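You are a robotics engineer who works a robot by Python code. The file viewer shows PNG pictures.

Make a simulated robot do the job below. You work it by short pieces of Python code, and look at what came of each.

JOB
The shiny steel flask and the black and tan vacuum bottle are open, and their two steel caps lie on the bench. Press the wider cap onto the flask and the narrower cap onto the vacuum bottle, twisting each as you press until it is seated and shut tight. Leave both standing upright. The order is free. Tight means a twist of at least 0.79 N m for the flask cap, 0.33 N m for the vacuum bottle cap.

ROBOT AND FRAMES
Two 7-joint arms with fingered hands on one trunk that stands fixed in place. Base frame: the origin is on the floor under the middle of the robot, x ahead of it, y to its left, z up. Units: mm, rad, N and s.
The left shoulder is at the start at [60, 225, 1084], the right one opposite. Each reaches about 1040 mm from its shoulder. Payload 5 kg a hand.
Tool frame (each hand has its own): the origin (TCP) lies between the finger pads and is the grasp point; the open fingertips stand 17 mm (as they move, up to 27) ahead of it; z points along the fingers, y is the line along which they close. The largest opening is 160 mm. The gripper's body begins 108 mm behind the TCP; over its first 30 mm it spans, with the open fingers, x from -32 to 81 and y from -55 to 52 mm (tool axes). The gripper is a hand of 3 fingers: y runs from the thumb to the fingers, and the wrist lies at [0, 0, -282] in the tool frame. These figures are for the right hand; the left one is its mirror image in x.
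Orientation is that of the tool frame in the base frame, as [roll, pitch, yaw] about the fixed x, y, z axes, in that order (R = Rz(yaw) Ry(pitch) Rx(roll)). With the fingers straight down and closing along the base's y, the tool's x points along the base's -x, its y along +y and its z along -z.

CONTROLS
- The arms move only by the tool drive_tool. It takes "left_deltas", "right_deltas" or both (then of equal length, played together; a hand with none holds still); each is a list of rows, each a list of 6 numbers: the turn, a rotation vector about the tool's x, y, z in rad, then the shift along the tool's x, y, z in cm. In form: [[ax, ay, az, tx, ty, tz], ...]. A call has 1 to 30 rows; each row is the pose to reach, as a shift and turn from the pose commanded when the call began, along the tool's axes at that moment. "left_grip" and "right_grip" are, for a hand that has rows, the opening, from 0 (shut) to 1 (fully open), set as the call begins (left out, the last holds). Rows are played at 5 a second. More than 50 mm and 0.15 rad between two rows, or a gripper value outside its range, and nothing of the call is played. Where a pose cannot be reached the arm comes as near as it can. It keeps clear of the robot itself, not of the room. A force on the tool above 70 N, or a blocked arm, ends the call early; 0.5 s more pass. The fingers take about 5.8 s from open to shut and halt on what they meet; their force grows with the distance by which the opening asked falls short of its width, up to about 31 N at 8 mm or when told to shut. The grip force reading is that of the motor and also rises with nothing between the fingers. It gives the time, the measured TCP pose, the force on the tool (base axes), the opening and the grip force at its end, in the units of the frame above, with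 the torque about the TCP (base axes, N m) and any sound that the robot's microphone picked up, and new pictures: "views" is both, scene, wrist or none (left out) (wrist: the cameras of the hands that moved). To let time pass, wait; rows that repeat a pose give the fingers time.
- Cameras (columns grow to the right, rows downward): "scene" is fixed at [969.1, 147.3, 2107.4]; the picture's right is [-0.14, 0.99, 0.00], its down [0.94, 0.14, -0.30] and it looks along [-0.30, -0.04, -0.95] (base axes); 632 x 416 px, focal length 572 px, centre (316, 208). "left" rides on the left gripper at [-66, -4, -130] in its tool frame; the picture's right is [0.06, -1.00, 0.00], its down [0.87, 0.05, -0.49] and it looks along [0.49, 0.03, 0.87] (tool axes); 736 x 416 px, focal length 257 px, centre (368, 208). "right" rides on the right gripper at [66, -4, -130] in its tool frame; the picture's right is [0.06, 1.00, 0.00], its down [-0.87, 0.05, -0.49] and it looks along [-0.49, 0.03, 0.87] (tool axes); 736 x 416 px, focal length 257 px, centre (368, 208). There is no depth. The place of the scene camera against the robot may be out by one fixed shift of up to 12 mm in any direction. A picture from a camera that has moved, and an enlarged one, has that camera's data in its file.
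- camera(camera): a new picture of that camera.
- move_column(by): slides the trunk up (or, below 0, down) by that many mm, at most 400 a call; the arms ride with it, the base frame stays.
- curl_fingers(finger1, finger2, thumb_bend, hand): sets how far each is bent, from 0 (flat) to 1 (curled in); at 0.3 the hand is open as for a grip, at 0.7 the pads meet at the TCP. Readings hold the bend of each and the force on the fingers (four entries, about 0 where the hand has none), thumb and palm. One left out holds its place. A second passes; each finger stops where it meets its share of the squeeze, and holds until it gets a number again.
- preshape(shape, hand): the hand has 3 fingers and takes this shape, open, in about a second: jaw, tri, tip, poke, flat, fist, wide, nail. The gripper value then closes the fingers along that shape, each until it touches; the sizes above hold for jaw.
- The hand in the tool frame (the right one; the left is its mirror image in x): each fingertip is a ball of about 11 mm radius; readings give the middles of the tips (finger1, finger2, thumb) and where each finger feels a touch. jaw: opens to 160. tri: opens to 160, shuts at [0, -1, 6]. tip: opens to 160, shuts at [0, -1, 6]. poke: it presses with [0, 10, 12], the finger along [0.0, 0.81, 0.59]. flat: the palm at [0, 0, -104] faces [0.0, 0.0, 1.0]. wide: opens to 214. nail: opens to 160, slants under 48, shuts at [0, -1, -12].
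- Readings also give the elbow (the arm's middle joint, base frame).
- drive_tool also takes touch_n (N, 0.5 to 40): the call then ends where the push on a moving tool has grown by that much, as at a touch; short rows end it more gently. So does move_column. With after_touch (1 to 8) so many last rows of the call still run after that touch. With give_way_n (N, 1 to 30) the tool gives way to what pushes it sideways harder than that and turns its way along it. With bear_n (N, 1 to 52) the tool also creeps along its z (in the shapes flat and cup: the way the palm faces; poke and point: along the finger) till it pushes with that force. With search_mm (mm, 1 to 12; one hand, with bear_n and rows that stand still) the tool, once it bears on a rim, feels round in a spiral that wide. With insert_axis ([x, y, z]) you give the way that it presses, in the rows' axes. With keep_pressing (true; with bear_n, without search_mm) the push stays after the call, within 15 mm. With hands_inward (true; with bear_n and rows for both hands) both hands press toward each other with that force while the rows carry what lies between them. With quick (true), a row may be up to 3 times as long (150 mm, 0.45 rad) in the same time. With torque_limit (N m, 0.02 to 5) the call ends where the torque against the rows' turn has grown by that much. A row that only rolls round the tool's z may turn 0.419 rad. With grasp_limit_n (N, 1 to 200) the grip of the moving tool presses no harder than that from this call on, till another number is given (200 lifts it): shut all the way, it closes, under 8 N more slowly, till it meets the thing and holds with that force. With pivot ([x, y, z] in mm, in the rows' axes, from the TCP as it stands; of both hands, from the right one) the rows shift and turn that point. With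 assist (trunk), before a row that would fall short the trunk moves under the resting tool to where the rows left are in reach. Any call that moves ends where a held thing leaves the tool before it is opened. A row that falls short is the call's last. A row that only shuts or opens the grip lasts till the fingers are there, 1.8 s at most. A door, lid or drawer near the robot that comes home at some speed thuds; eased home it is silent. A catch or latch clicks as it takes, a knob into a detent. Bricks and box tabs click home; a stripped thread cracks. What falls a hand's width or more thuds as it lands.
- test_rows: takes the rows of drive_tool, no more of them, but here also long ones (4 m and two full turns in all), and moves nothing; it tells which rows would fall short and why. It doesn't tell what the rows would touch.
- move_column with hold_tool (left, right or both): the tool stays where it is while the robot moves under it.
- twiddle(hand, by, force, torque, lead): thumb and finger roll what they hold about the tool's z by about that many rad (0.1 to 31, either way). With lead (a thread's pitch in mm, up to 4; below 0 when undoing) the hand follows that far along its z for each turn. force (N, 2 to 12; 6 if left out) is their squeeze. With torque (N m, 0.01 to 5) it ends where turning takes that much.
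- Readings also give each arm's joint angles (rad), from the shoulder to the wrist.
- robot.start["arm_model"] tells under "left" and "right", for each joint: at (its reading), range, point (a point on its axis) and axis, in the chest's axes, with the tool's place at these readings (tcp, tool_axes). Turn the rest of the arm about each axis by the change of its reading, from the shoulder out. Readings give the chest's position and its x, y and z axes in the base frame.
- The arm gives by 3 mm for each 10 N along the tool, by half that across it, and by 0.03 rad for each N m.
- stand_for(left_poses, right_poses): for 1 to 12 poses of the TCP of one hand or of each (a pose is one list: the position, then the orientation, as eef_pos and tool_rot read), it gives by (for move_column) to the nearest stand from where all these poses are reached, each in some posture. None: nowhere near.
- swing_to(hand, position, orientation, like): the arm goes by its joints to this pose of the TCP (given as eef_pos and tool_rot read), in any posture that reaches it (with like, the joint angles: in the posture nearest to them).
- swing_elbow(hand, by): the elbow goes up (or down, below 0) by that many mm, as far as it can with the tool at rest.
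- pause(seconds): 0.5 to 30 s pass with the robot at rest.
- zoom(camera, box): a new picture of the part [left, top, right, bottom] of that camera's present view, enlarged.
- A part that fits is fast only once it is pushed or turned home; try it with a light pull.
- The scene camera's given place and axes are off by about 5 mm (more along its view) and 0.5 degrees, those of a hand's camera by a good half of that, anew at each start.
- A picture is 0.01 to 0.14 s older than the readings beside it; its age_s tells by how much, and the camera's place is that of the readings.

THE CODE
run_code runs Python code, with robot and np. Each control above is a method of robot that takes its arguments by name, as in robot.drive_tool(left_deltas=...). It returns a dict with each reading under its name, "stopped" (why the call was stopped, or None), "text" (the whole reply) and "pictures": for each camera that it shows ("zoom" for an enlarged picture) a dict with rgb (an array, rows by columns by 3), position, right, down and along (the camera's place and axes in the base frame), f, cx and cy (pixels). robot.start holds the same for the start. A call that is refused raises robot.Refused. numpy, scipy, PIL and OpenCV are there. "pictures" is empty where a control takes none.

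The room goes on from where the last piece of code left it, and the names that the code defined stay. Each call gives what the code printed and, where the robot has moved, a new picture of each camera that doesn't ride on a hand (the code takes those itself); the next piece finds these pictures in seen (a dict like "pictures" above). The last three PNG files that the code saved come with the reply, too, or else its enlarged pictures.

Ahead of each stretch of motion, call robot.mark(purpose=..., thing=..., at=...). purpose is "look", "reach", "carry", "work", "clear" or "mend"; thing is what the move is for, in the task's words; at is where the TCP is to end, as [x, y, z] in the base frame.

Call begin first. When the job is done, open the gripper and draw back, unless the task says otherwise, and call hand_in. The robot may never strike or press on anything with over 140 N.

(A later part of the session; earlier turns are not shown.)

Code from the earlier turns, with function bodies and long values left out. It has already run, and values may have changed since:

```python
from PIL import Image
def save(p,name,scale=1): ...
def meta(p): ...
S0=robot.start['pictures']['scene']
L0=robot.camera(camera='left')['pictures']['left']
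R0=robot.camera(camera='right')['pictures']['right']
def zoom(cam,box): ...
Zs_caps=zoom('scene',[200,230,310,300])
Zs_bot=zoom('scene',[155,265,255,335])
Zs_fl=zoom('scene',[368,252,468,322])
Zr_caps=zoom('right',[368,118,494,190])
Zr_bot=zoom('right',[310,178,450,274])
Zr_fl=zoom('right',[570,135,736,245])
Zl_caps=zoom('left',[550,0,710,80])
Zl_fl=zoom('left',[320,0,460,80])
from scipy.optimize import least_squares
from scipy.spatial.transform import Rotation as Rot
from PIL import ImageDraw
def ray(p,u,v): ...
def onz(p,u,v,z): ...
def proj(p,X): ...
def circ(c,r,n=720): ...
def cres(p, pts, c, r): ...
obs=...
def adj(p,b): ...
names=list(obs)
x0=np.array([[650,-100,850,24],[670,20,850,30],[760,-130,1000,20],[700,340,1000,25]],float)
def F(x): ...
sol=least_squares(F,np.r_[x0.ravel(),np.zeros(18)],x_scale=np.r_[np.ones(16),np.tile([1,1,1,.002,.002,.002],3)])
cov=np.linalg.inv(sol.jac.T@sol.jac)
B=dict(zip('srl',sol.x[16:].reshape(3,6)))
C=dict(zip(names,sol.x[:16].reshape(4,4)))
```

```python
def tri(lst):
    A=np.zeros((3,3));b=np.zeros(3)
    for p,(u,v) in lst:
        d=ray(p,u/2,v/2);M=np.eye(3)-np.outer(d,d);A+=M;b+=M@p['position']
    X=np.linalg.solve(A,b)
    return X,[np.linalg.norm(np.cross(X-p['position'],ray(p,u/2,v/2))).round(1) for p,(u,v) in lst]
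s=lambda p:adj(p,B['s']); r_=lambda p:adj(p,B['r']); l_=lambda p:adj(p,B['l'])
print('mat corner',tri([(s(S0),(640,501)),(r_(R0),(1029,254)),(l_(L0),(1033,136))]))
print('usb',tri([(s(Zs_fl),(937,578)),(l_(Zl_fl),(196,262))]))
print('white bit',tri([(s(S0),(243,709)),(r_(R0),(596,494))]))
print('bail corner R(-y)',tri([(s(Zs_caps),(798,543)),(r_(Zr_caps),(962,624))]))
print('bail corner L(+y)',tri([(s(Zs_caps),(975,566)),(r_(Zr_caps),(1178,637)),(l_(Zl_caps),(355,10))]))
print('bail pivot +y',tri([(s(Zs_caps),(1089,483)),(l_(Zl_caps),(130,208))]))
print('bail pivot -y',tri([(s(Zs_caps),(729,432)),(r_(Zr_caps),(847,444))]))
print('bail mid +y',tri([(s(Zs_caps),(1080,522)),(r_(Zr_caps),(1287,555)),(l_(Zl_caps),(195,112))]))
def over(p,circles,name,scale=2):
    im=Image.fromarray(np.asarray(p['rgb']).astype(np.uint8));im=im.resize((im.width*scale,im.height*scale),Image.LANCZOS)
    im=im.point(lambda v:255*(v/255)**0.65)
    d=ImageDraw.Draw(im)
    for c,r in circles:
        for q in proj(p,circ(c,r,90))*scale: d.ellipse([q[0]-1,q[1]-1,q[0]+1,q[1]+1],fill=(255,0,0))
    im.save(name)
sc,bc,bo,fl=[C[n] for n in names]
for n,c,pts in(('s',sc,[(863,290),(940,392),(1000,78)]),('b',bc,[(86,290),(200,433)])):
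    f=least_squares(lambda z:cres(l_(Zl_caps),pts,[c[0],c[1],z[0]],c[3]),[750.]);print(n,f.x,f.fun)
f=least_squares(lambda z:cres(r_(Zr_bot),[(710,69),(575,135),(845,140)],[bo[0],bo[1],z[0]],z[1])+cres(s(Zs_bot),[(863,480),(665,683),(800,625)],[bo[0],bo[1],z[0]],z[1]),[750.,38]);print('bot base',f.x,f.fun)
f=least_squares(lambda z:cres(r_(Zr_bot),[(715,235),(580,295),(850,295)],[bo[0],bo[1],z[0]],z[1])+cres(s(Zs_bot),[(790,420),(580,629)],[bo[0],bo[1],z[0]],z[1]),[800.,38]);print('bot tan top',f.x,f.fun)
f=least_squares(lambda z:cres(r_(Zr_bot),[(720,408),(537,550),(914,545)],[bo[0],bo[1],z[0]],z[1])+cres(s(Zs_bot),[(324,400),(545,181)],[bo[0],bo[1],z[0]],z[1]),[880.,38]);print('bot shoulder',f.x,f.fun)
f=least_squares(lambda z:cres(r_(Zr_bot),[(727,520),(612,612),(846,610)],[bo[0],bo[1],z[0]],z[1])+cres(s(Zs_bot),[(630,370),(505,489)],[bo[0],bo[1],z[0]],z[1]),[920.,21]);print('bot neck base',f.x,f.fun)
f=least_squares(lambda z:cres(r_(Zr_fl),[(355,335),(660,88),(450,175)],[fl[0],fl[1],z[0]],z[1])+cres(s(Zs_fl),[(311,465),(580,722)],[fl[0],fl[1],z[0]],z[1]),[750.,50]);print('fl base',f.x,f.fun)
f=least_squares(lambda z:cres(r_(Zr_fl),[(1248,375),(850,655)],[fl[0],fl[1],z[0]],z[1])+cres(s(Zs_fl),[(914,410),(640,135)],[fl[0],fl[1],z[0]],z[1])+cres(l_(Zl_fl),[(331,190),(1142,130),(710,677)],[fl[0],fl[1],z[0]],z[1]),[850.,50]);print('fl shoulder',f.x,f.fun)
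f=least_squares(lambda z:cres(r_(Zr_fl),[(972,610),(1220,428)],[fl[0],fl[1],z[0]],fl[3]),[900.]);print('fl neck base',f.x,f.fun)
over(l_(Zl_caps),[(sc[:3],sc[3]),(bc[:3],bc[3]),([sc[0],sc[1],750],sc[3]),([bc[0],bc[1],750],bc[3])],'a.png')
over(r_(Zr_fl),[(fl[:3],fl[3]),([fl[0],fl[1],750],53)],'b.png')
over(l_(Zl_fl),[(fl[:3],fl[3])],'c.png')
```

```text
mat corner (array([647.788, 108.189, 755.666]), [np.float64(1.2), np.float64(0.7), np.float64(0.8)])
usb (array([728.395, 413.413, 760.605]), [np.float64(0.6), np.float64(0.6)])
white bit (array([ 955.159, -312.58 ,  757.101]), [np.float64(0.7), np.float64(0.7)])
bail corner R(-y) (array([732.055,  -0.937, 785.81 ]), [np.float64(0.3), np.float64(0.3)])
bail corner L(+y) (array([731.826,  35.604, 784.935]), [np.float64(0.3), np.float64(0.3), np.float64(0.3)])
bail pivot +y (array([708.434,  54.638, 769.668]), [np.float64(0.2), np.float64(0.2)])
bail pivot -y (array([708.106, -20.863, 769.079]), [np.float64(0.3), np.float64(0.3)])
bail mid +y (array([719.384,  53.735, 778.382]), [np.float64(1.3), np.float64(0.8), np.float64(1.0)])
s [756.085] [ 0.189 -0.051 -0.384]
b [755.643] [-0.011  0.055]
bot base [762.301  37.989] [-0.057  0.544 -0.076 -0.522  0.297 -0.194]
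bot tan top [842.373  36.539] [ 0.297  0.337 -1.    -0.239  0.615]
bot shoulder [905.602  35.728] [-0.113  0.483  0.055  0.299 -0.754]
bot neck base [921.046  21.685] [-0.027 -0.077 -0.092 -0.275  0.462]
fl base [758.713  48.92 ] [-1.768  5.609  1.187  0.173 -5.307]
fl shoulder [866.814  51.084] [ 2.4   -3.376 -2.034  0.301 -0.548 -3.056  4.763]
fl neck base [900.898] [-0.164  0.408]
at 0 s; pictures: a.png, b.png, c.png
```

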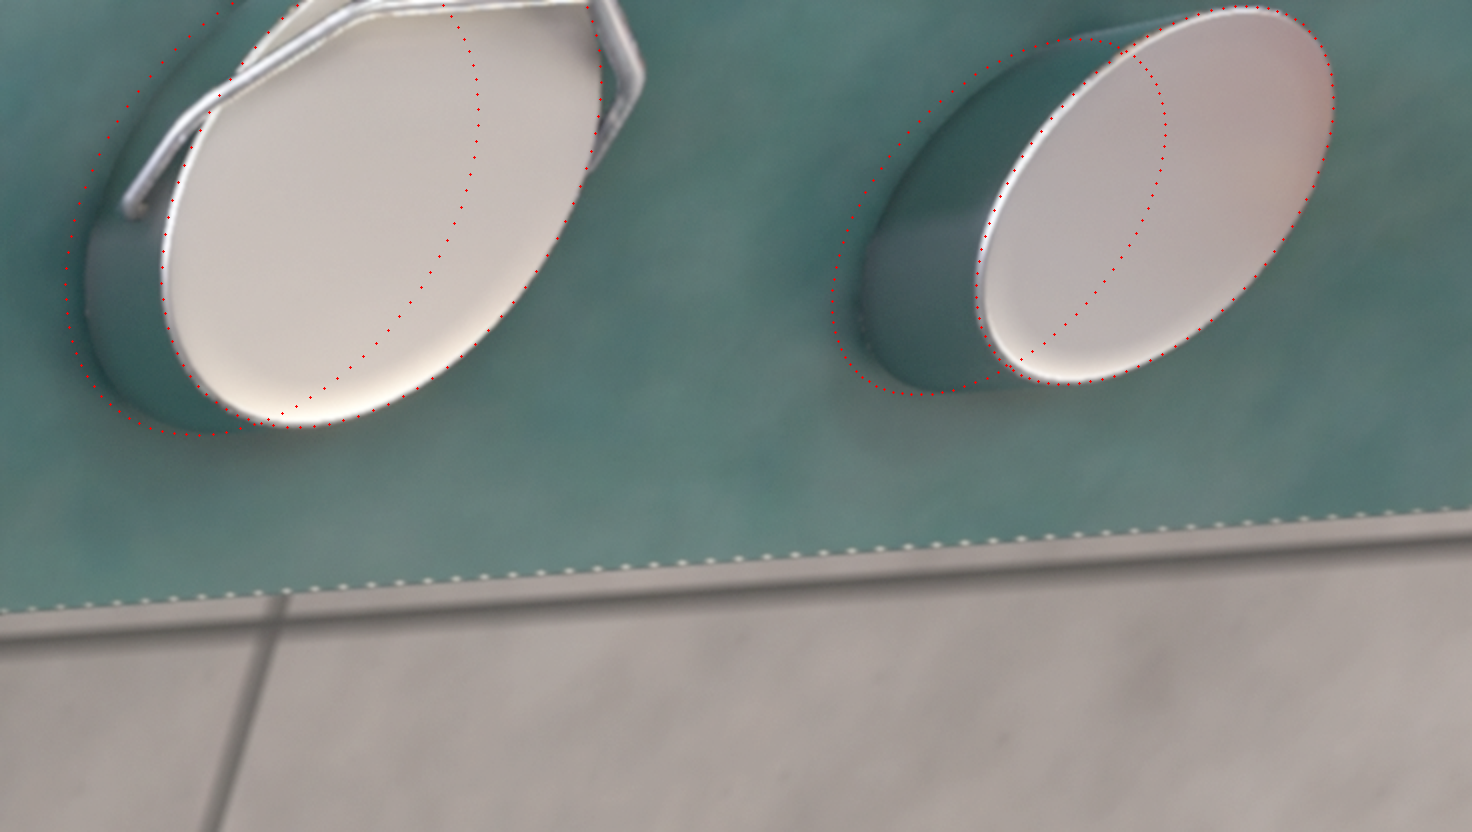

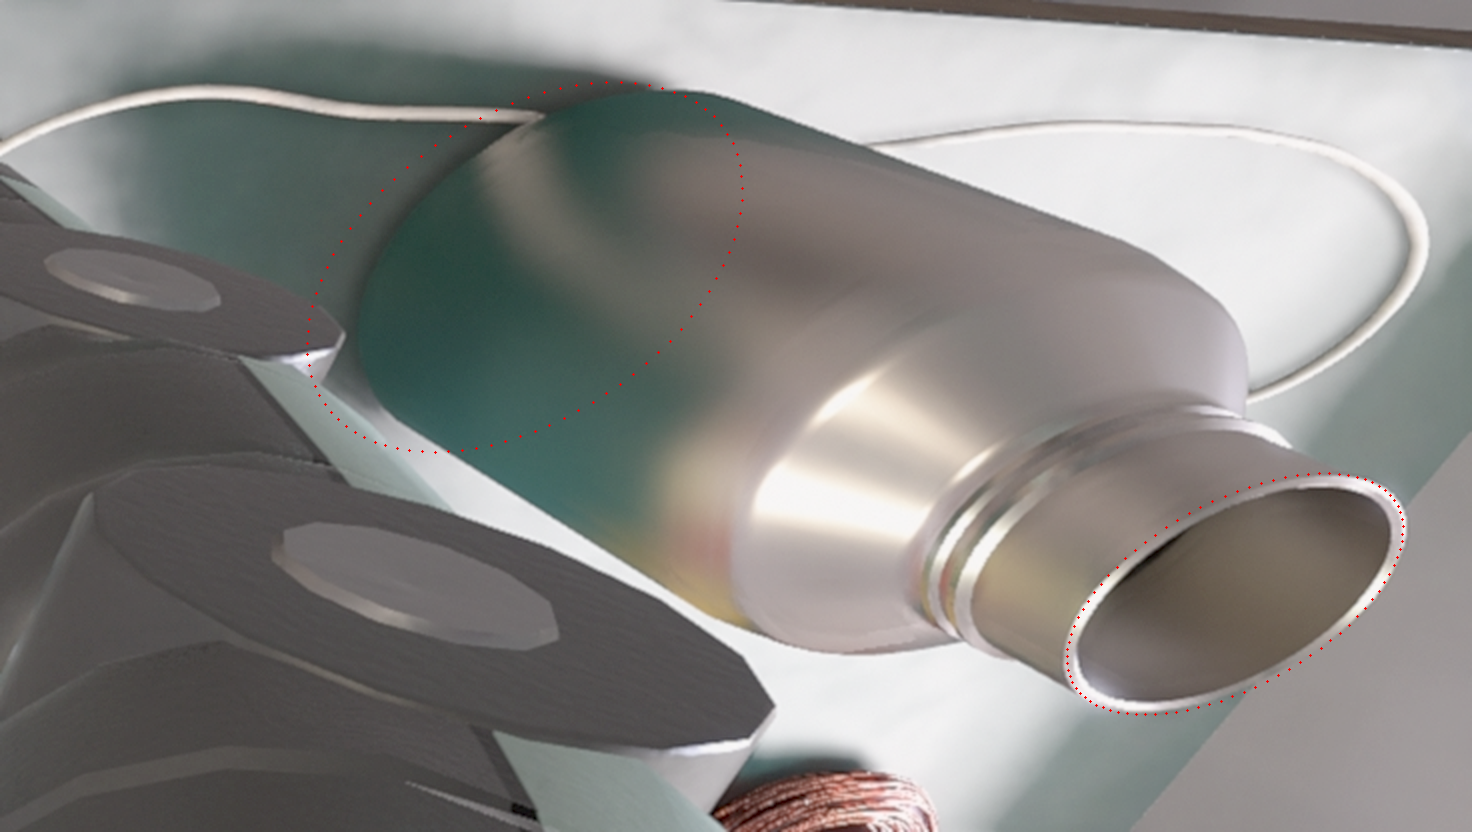

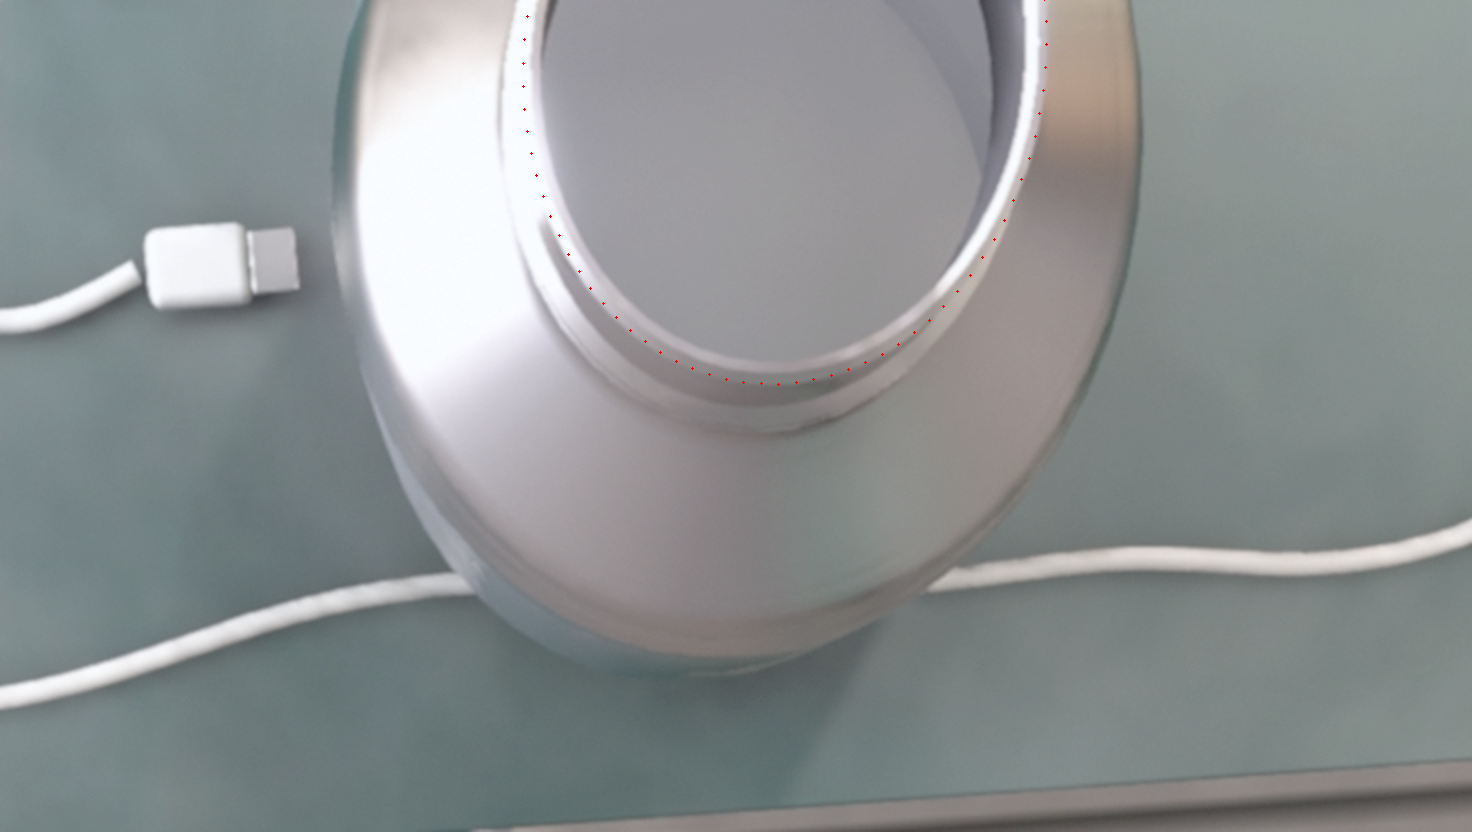

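```python
def circ3(c,r,ax,n=720):
    ax=np.array(ax,float);ax/=np.linalg.norm(ax);e1=np.cross([0,1,0],ax);e1/=np.linalg.norm(e1);e2=np.cross(ax,e1)
    t=np.linspace(0,2*np.pi,n);return np.array(c)+r*np.outer(np.cos(t),e1)+r*np.outer(np.sin(t),e2)
def cres3(p,pts,c,r,ax):
    out=[];P=proj(p,circ3(c,r,ax)); cen=proj(p,np.array(c))[0]
    dep=(np.array(c)-p['position'])@p['along']
    for q in pts:
        q=np.array(q)/2
        i=np.argmin(((P[:-1]-q)**2).sum(1)); t=P[i+1]-P[i-1 if i>0 else -2]; n=np.array([t[1],-t[0]]);n/=np.linalg.norm(n)
        if n@(P[i]-cen)<0:n=-n
        out.append(n@(q-P[i])*dep/p['f'])
    return out
def sil(p,pts,c,r,ax):
    out=[]
    for u,v in pts:
        n=np.cross(ray(p,u/2,v/2),ax);n/=np.linalg.norm(n);out.append(abs(n@(np.array(c)-p['position']))-r)
    return out
def G(x):
    c=x[:3];ax=np.array([x[3],x[4],1]);ax/=np.linalg.norm(ax);rr,rb,hb,hs=x[5:9]
    r=cres3(s(Zs_fl),[(545,358),(695,208),(852,358),(700,510)],c,rr,ax)+cres3(r_(Zr_fl),[(1063,660),(1335,476),(1407,525),(1135,712),(1170,528),(1320,650)],c,rr,ax)+cres3(l_(Zl_fl),[(770,385),(1045,40)],c,rr,ax)
    r+=cres3(r_(Zr_fl),[(355,335),(660,88),(450,175)],c-hb*ax,rb,ax)+cres3(s(Zs_fl),[(311,465),(580,722),(385,642)],c-hb*ax,rb,ax)
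    r+=sil(r_(Zr_fl),[(800,121),(1080,226),(470,465),(680,598)],c,rb,ax)
    r+=cres3(s(Zs_fl),[(914,410),(640,135)],c-hs*ax,rb,ax)+cres3(l_(Zl_fl),[(1142,130)],c-hs*ax,rb,ax)
    return r
f=least_squares(G,[723,337,920,0,0,27,50,160,55],x_scale=[1,1,1,.01,.01,1,1,1,1]);print(f.x,f.fun);FL=f.x
for q in[(400,260),(905,341)]:print(onz(s(Zs_fl),q[0]/2,q[1]/2,757.5))
for q in[(465,585),(945,579)]:print(onz(l_(Zl_fl),q[0]/2,q[1]/2,757.5))
for q in[(540,117),(875,147)]:print(onz(r_(Zr_fl),q[0]/2,q[1]/2,757.5))
Z=zoom('right',[570,135,690,195]);over(Z,[],'a.png')
```

```text
[723.276 336.765 919.623   0.036  -0.002  27.187  49.992 159.267  59.652] [-0.115 -0.41  -0.043 -0.413  0.265  0.09   0.006  0.042  0.127  0.432  0.274 -0.128  0.432 -0.66   0.061 -0.07  -0.635 -0.36   0.352 -0.123  0.41
  0.545  0.052  0.394 -0.377]
[678.786 301.427 757.5  ]
[681.013 403.535 757.5  ]
[682.752 375.242 757.5  ]
[678.6   296.183 757.5  ]
[678.675 311.6   757.5  ]
[680.873 401.094 757.5  ]
at 0 s; pictures: a.png
```

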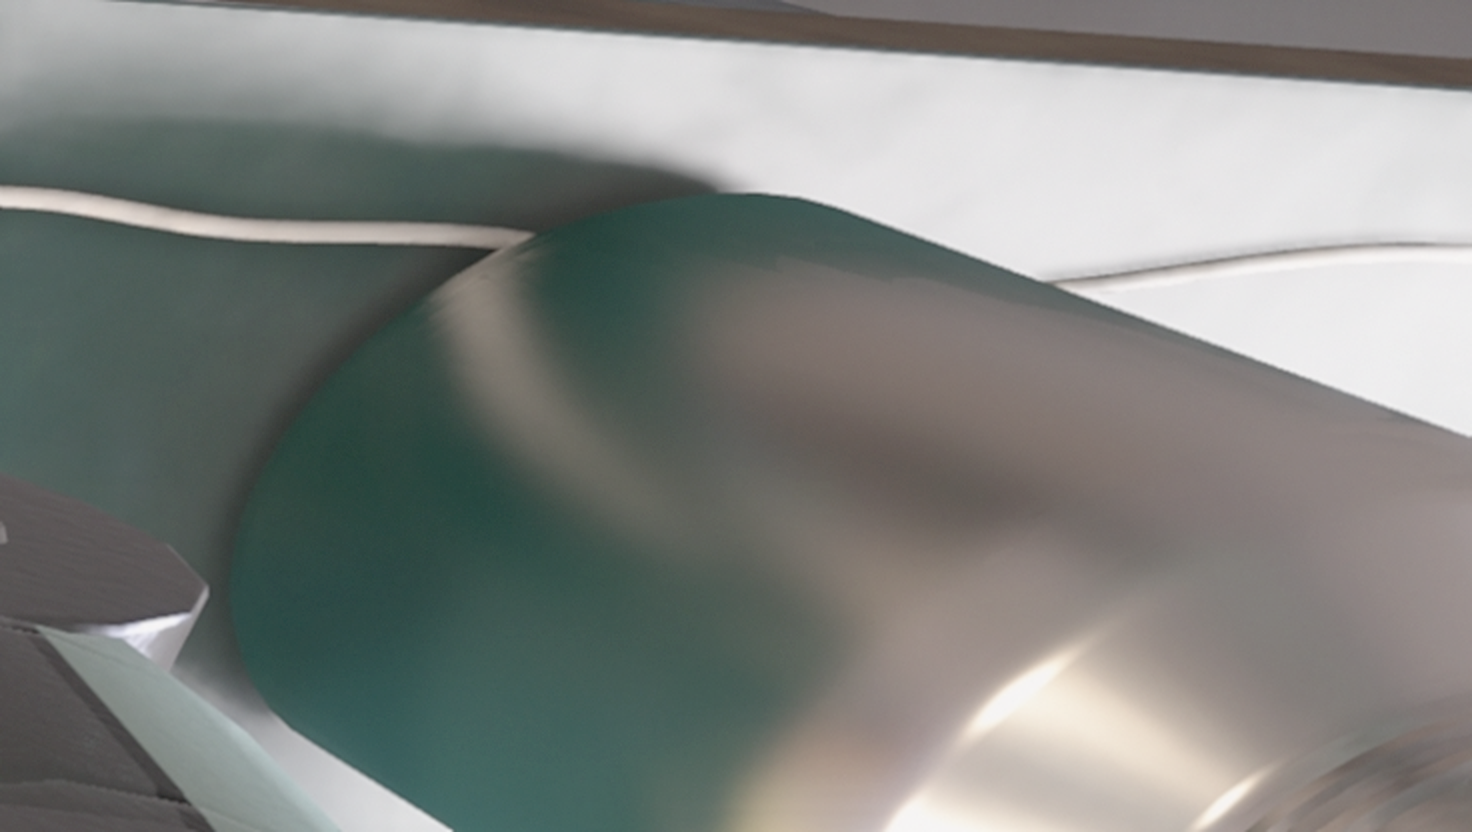

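```python
AM=robot.start['arm_model']
def fk(h,q,chest=(0.8,0.5,1083.5),full=False):
    m=AM[h];R=np.eye(3);t=np.zeros(3);pts=[]
    for i in range(7):
        a=np.array(m['axis'][i]);a/=np.linalg.norm(a);p=np.array(m['point'][i]);pts.append(R@p+t+chest)
        Ri=Rot.from_rotvec(a*(q[i]-m['at'][i])).as_matrix()
        t=t+R@(p-Ri@p);R=R@Ri
    P=R@np.array(m['tcp'])+t+chest;Rt=R@np.array(m['tool_axes']).T
    return (P,Rt,np.array(pts)) if full else (P,Rt)
for q4 in(0.035,0.2,0.4,0.6,0.8,1.0):
    q=list(AM['right']['at']);q[3]=q4;P,Rt,pts=fk('right',q,full=True);print(q4,np.linalg.norm(pts[5]-pts[1]))
def eul(R):return Rot.from_matrix(R).as_euler('xyz')
def mat(e):return Rot.from_euler('xyz',e).as_matrix()
RD=np.diag([-1.,1,-1])
def down(yaw):return Rot.from_euler('z',yaw).as_matrix()@RD
def side(h,az,pitch):
    z=np.array([np.cos(az)*np.cos(pitch),np.sin(az)*np.cos(pitch),-np.sin(pitch)])
    up=np.array([0,0,1.])-z*z[2];up/=np.linalg.norm(up)
    x=up if h=='right' else -up
    return np.stack([x,np.cross(z,x),z],1)
def pose(p,R):return [float(v) for v in list(p)+list(eul(R))]
for x in(818,800,785,775,760):
    r=robot.stand_for(right_poses=[pose([x,-134,z],down(a)) for z in(945,985) for a in(0,-2,-4)]);print(x,r['text'])
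print(robot.stand_for(right_poses=[pose([723,337,930],down(0))])['text'])
print(robot.stand_for(left_poses=[pose([818,-134,850],side('left',-0.6,0.1)),pose([775,-130,850],side('left',-0.6,0.1))])['text'])
print(robot.stand_for(right_poses=[pose([720,337,815],side('right',0.7,0.1))])['text'])
print(robot.stand_for(left_poses=[pose([708,17,785],down(1.57)),pose([723,337,930],down(1.57))])['text'])
# stator
print(tri([(s(S0),(250,597)),(r_(R0),(560,483))]),tri([(s(S0),(272,458)),(r_(R0),(555,291))]),tri([(s(S0),(262,521)),(r_(R0),(553,417))]))
for z in(800,850,900):print(onz(s(S0),321/2,520/2,z),onz(r_(R0),633/2,390/2,z))
print('box',tri([(s(S0),(343,770)),(r_(R0),(699,573))]))
```

```text
0.035 756.2416453026738
0.2 759.0006739097996
0.4 755.45162084709
0.6 744.3851822175185
0.8 725.9133358522795
1.0 700.2231895411834
818 by: None
800 by: None
785 by: None
775 by: None
760 by: 100.0
by: None
by: 0.0
by: -100.0
by: 0.0
(array([ 840.668, -297.554,  884.594]), [np.float64(7.5), np.float64(7.5)]) (array([ 680.447, -306.678,  856.407]), [np.float64(5.7), np.float64(5.7)]) (array([ 761.623, -291.989,  907.061]), [np.float64(3.3), np.float64(3.3)])
[ 732.954 -258.794  800.   ] [ 790.256 -255.087  800.   ]
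[ 741.824 -243.374  850.   ] [ 764.524 -245.097  850.   ]
[ 750.695 -227.954  900.   ] [ 738.792 -235.108  900.   ]
box (array([1004.401, -175.477,  823.909]), [np.float64(8.4), np.float64(8.4)])
at 0 s; pictures: scene
```

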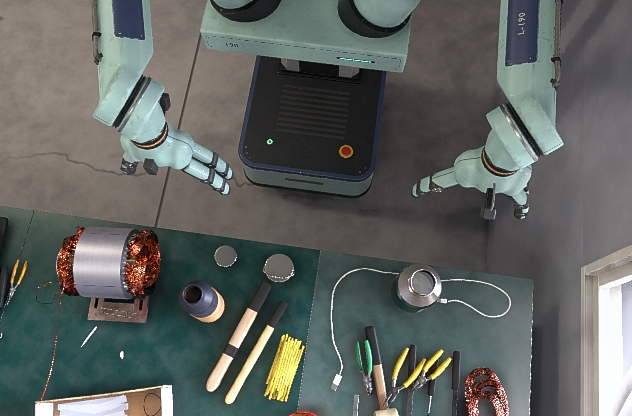

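```python
last=robot.start
def cur(h):return np.array(last[h+'_eef_pos'],float),mat(last[h+'_tool_rot'])
cmd={h:cur(h) for h in('left','right')}
def rows(h,poses,base=None):
    P0,R0_=base or cmd[h]
    return [[float(v) for v in list(Rot.from_matrix(R0_.T@R).as_rotvec())+list(R0_.T@(np.array(P)-P0)/10)] for P,R in poses]
def test(h,poses):
    r=robot.test_rows(**{h+'_deltas':rows(h,poses)});return r
for x in(800,785,775,765,750):
    r=test('right',[([x,-134,975],down(0)),([x,-134,945],down(0))]);print(x,r['text'])
print({k:v for k,v in r.items() if k!='text'})
for az in(0.6,0.8,1.0):
  for pit in(0,0.2,0.4):
    r=test('right',[([560,-100,1050],down(-1.3)),([600,200,850],side('right',az,pit)),([720+20*np.cos(az),337+20*np.sin(az),815],side('right',az,pit))]);print(az,pit,r['text'])
```

```text
800 right hand would fall short: row 1 (row 1: the arm is stretched; short by 8.0 mm and 0.0 rad; another posture of the arm reaches the last pose; with assist the robot looks for a place from which the rows are in reach)
right fingertips at the last pose, as now bent (base frame): [[786.0, -43.0, 938.0], [816.0, -43.0, 938.0], [801.0, -225.0, 940.0]]
785 every row is in reach
right fingertips at the last pose, as now bent (base frame): [[771.0, -43.0, 938.0], [801.0, -43.0, 938.0], [786.0, -225.0, 940.0]]
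775 every row is in reach
right fingertips at the last pose, as now bent (base frame): [[761.0, -43.0, 938.0], [791.0, -43.0, 938.0], [776.0, -225.0, 940.0]]
765 every row is in reach
right fingertips at the last pose, as now bent (base frame): [[751.0, -43.0, 938.0], [781.0, -43.0, 938.0], [766.0, -225.0, 940.0]]
750 every row is in reach
right fingertips at the last pose, as now bent (base frame): [[736.0, -43.0, 938.0], [766.0, -43.0, 938.0], [751.0, -225.0, 940.0]]
{'stopped': None, 'every row is in reach': '', 'right fingertips at the last pose, as now bent (base frame)': [[736.0, -43.0, 938.0], [766.0, -43.0, 938.0], [751.0, -225.0, 940.0]], 'pictures': {}}
0.6 0 every row is in reach
right fingertips at the last pose, as now bent (base frame): [[794.0, 279.0, 830.0], [794.0, 279.0, 800.0], [689.0, 428.0, 816.0]]
0.6 0.2 every row is in reach
right fingertips at the last pose, as now bent (base frame): [[796.0, 280.0, 829.0], [791.0, 277.0, 799.0], [689.0, 428.0, 815.0]]
0.6 0.4 every row is in reach
right fingertips at the last pose, as now bent (base frame): [[798.0, 282.0, 827.0], [788.0, 275.0, 799.0], [689.0, 428.0, 814.0]]
0.8 0 every row is in reach
right fingertips at the last pose, as now bent (base frame): [[804.0, 294.0, 831.0], [804.0, 295.0, 801.0], [672.0, 420.0, 816.0]]
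0.8 0.2 every row is in reach
right fingertips at the last pose, as now bent (base frame): [[806.0, 297.0, 829.0], [802.0, 292.0, 799.0], [672.0, 420.0, 815.0]]
0.8 0.4 every row is in reach
right fingertips at the last pose, as now bent (base frame): [[808.0, 298.0, 827.0], [800.0, 290.0, 799.0], [672.0, 420.0, 814.0]]
1.0 0 every row is in reach
right fingertips at the last pose, as now bent (base frame): [[811.0, 312.0, 831.0], [811.0, 312.0, 801.0], [657.0, 409.0, 816.0]]
1.0 0.2 every row is in reach
right fingertips at the last pose, as now bent (base frame): [[812.0, 314.0, 829.0], [809.0, 309.0, 799.0], [657.0, 408.0, 815.0]]
1.0 0.4 every row is in reach
right fingertips at the last pose, as now bent (base frame): [[814.0, 316.0, 827.0], [808.0, 307.0, 799.0], [656.0, 408.0, 814.0]]
at 0 s; pictures: scene
```

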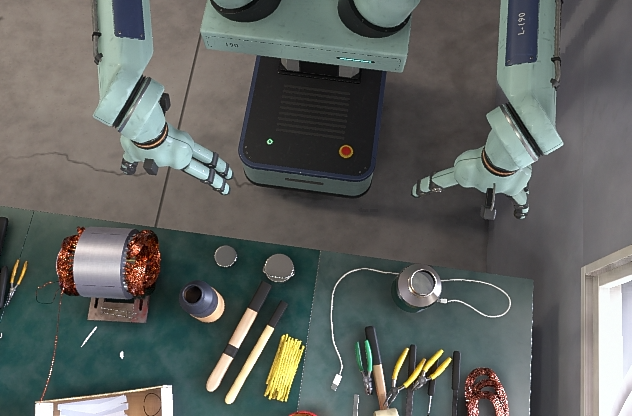

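```python
from scipy.spatial.transform import Slerp
from math import comb
def ease(n,a=0.25):
    t=(np.arange(n)+0.5)/n;v=np.minimum(1,np.minimum(t,1-t)/a);return np.cumsum(v)/v.sum()
def bez(pts,u):
    pts=np.array(pts,float);k=len(pts)-1
    tt=np.linspace(0,1,400);Pp=sum(comb(k,i)*np.outer(tt**i*(1-tt)**(k-i),pts[i]) for i in range(k+1))
    L=np.r_[0,np.cumsum(np.linalg.norm(np.diff(Pp,axis=0),axis=1))]
    if L[-1]<1e-6:return np.tile(pts[0],(len(u),1))
    return np.stack([np.interp(np.array(u)*L[-1],L,Pp[:,j]) for j in range(3)],1)
def path(h,pts,R1,n,base=None,a=0.25):
    P0,R0_=base or cmd[h];u=ease(n,a);Pp=bez([P0]+list(pts),u)
    if R1 is None:R1=R0_
    rv=Rot.from_matrix(R0_.T@R1).as_rotvec()
    return [(Pp[i],R0_@Rot.from_rotvec(rv*u[i]).as_matrix()) for i in range(n)]
def steps(h,ps,base=None):
    q=[base or cmd[h]]+ps
    return max(np.linalg.norm(np.array(a[0])-b[0]) for a,b in zip(q,q[1:])),max(Rot.from_matrix(a[1].T@b[1]).magnitude() for a,b in zip(q,q[1:]))
def show(r,hs=('left','right')):
    print('t',r['time_s'],'stopped',r['stopped'],'chest',r.get('chest position'))
    for h in hs:
        print(' ',h,{k[len(h)+1:]:v for k,v in r.items() if k.startswith(h+'_') and k[len(h)+1:] not in('shape',)})
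    print(' ',{k:v for k,v in r.items() if not k.startswith(('left_','right_','chest','trunk')) and k not in('text','pictures','time_s','stopped')})
def go(left=None,right=None,quiet=False,**kw):
    global last
    a={}
    if left:a['left_deltas']=rows('left',left)
    if right:a['right_deltas']=rows('right',right)
    r=robot.drive_tool(**a,**kw);last=r
    for h,ps in(('left',left),('right',right)):
        if ps: cmd[h]=(np.array(ps[-1][0],float),ps[-1][1]) if (r['stopped'] is None and 'bear_n' not in kw) else cur(h)
    if not quiet:show(r)
    return r
RL=side('left',-0.9,0.2);dL=RL[:,2]
gB=np.array([bo[0],bo[1],850.])
pl=path('left',[[610,230,1000],gB-250*dL],RL,16)
pr=path('right',[[sc[0],sc[1],980],[sc[0],sc[1],850]],down(0.5),16)
print(pl[-1][0],steps('left',pl),steps('right',pr))
print(robot.test_rows(left_deltas=rows('left',pl),right_deltas=rows('right',pr))['text'])
pl2=pl+[pl[-1],pl[-1],(gB-120*dL,RL),(gB,RL),(gB+[-44,0,0],RL),(gB+[-44,0,0],RL)]+[(gB+[-44,0,0],RL)]*6
pr2=pr+[([sc[0],sc[1],785],down(0.5)),([690,-150,900],down(0.7)),([690,-180,985],down(0.9)),([690,-180,985],down(0.9)),([690,-180,985],down(0.9)),([774,-134,980],down(0.9))]+[([774,-134,955],down(0.9-a)) for a in(0,1.5,3,4.5,5,5.5)]
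print(robot.test_rows(left_deltas=rows('left',pl2),right_deltas=rows('right',pr2))['text'])
```

```text
[666.104  57.731 899.667] (np.float64(33.42048800573054), 0.13314751383608056) (np.float64(23.72160427194374), 0.041716276294913056)
every row is in reach
left fingertips at the last pose, as now bent (base frame): [[742.0, 108.0, 913.0], [738.0, 112.0, 883.0], [596.0, -3.0, 898.0]]
right fingertips at the last pose, as now bent (base frame): [[642.0, -42.0, 843.0], [668.0, -27.0, 843.0], [743.0, -194.0, 845.0]]
right hand would fall short: row 26, 27, 28 (row 26: joint 7 at its end (1 is at the shoulder); short by 0.0 mm and 1.414 rad; another posture of the arm reaches the last pose; with assist the robot looks for a place from which the rows are in reach)
left fingertips at the last pose, as now bent (base frame): [[850.0, -84.0, 863.0], [846.0, -80.0, 833.0], [704.0, -195.0, 848.0]]
right fingertips at the last pose, as now bent (base frame): [[687.0, -158.0, 948.0], [684.0, -129.0, 948.0], [866.0, -123.0, 950.0]]
at 0 s; pictures: scene
```

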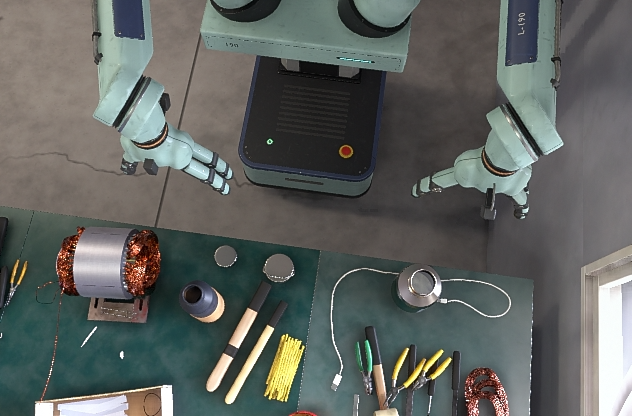

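```python
robot.mark(purpose='reach',thing='narrower cap',at=[float(sc[0]),float(sc[1]),785.])
r=go(pl,pr,left_grip=0.7,right_grip=0.46,views='wrist')
L1=r['pictures']['left'];R1=r['pictures']['right']
over(L1,[(sc[:3],sc[3]),(bo[:3],bo[3]),(bc[:3],bc[3])],'a.png');over(R1,[(sc[:3],sc[3]),(bo[:3],bo[3]),(bc[:3],bc[3])],'b.png')
```

```text
t 4.3 stopped None chest [0.7, 0.4, 1083.1]
  left {'eef_pos': [665.0, 58.4, 899.1], 'tool_rot': [-3.139, 1.37, 2.242], 'wrist_force': [-0.3, 0.6, 1.0], 'ft_torque': [0.01, 0.01, -0.03], 'finger_gap': 111.9, 'grip_force': 0.0, 'bend': [0.42, 0.42, 0.43], 'finger forces': [0.1, 0.0, 0.1, 0.1, 0.0, 0.1], 'fingertips': [[-15.7, 67.9, 7.6], [14.6, 67.4, 7.5], [-0.5, -68.1, 5.7]], 'joint angles': [1.031, 1.333, 1.087, 2.066, -0.374, -0.176, 0.288], 'elbow': [292.0, 555.7, 1048.4]}
  right {'eef_pos': [697.7, -114.3, 850.0], 'tool_rot': [3.141, -0.003, -2.644], 'wrist_force': [0.0, 0.5, -0.7], 'ft_torque': [0.02, 0.02, 0.01], 'finger_gap': 73.9, 'grip_force': 0.1, 'bend': [0.52, 0.52, 0.51], 'finger forces': [0.0, 0.0, 0.0, 0.0, 0.0, 0.1], 'fingertips': [[15.2, 46.8, 6.6], [-15.6, 47.3, 6.3], [-0.1, -49.7, 5.6]], 'joint angles': [-0.244, 0.96, -0.099, 1.295, -0.632, 1.152, -2.007], 'elbow': [402.1, -217.1, 1296.8]}
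  {"left joints allow a turn about the tool's z of": [6.283, -4.538], "right joints allow a turn about the tool's z of": [6.283, -1.222]}
at 4 s; pictures: scene, a.png, b.png
```

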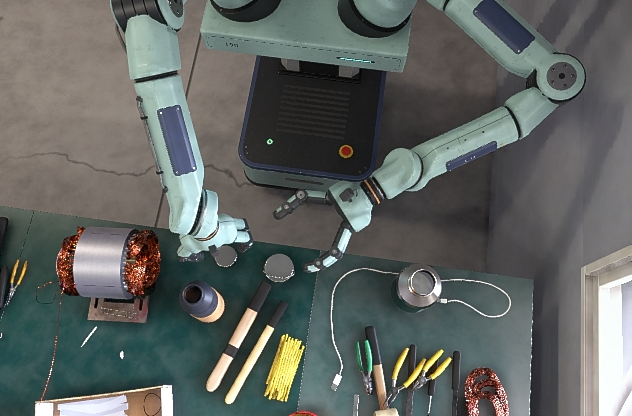

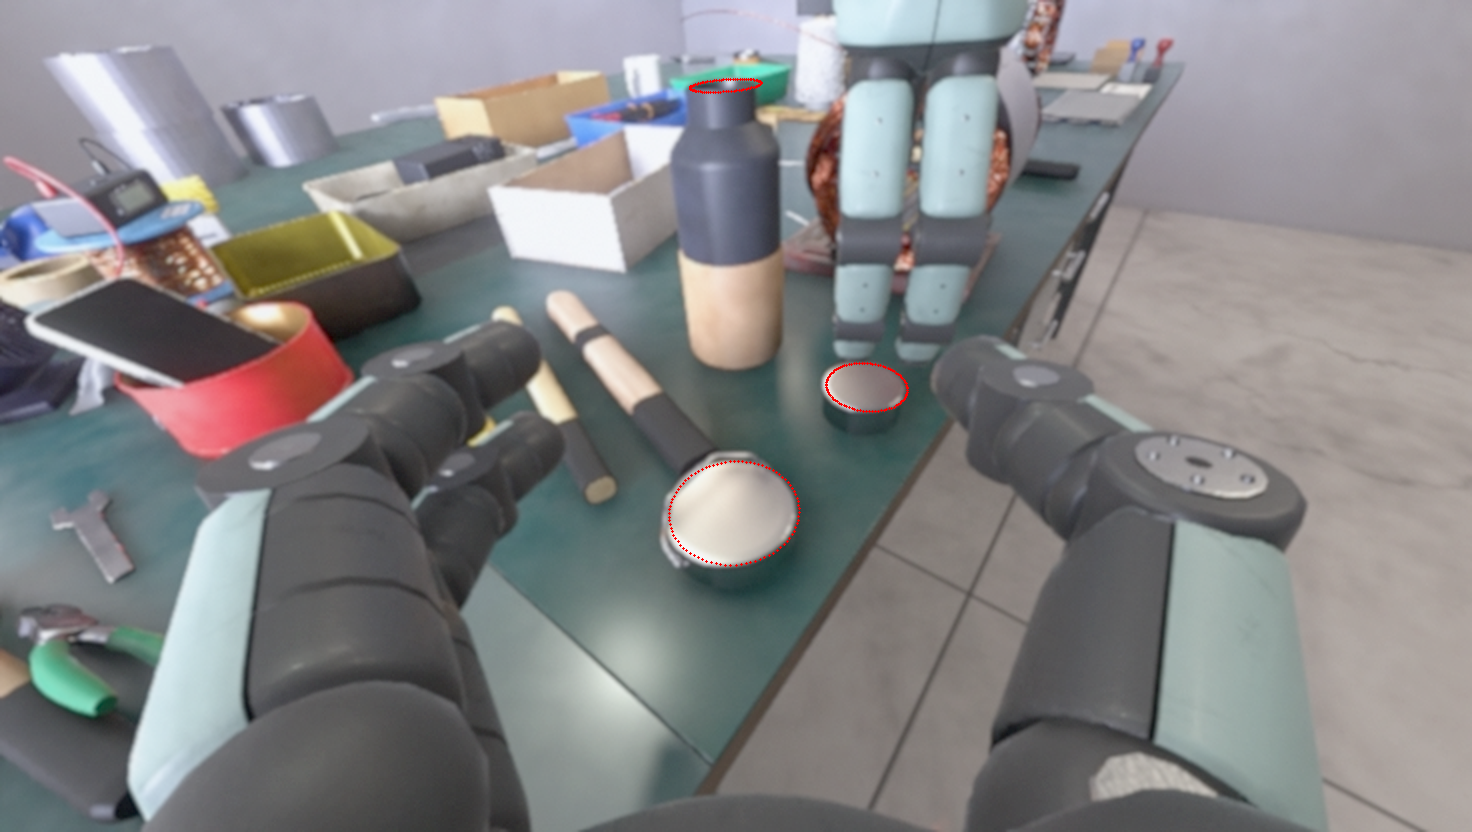

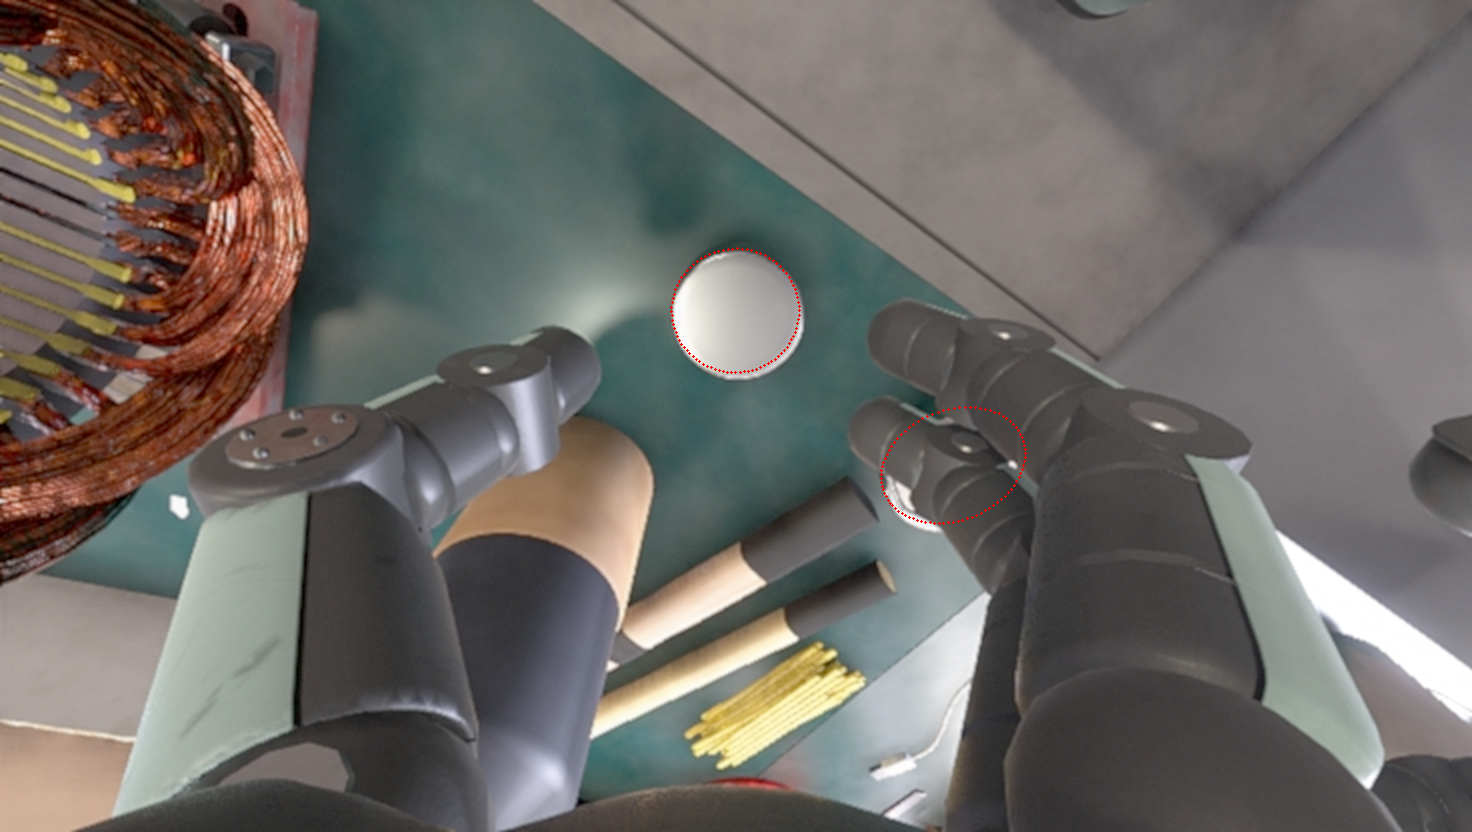

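```python
print('wall foot',onz(s(S0),488,235,0),onz(l_(L0),330,250,0),onz(r_(R0),580,55,0))
Z1r=zoom('right',[305,120,431,192]);Z1l=zoom('left',[290,170,510,300]);Z1lb=zoom('left',[300,20,426,92])
over(Z1r,[],'a.png');over(Z1l,[],'b.png');over(Z1lb,[],'c.png')
st1=last
```

```text
wall foot [320.987 711.742   0.   ] [-328.881  670.206    0.   ] [478.754 703.101   0.   ]
at 4 s; pictures: a.png, b.png, c.png
```

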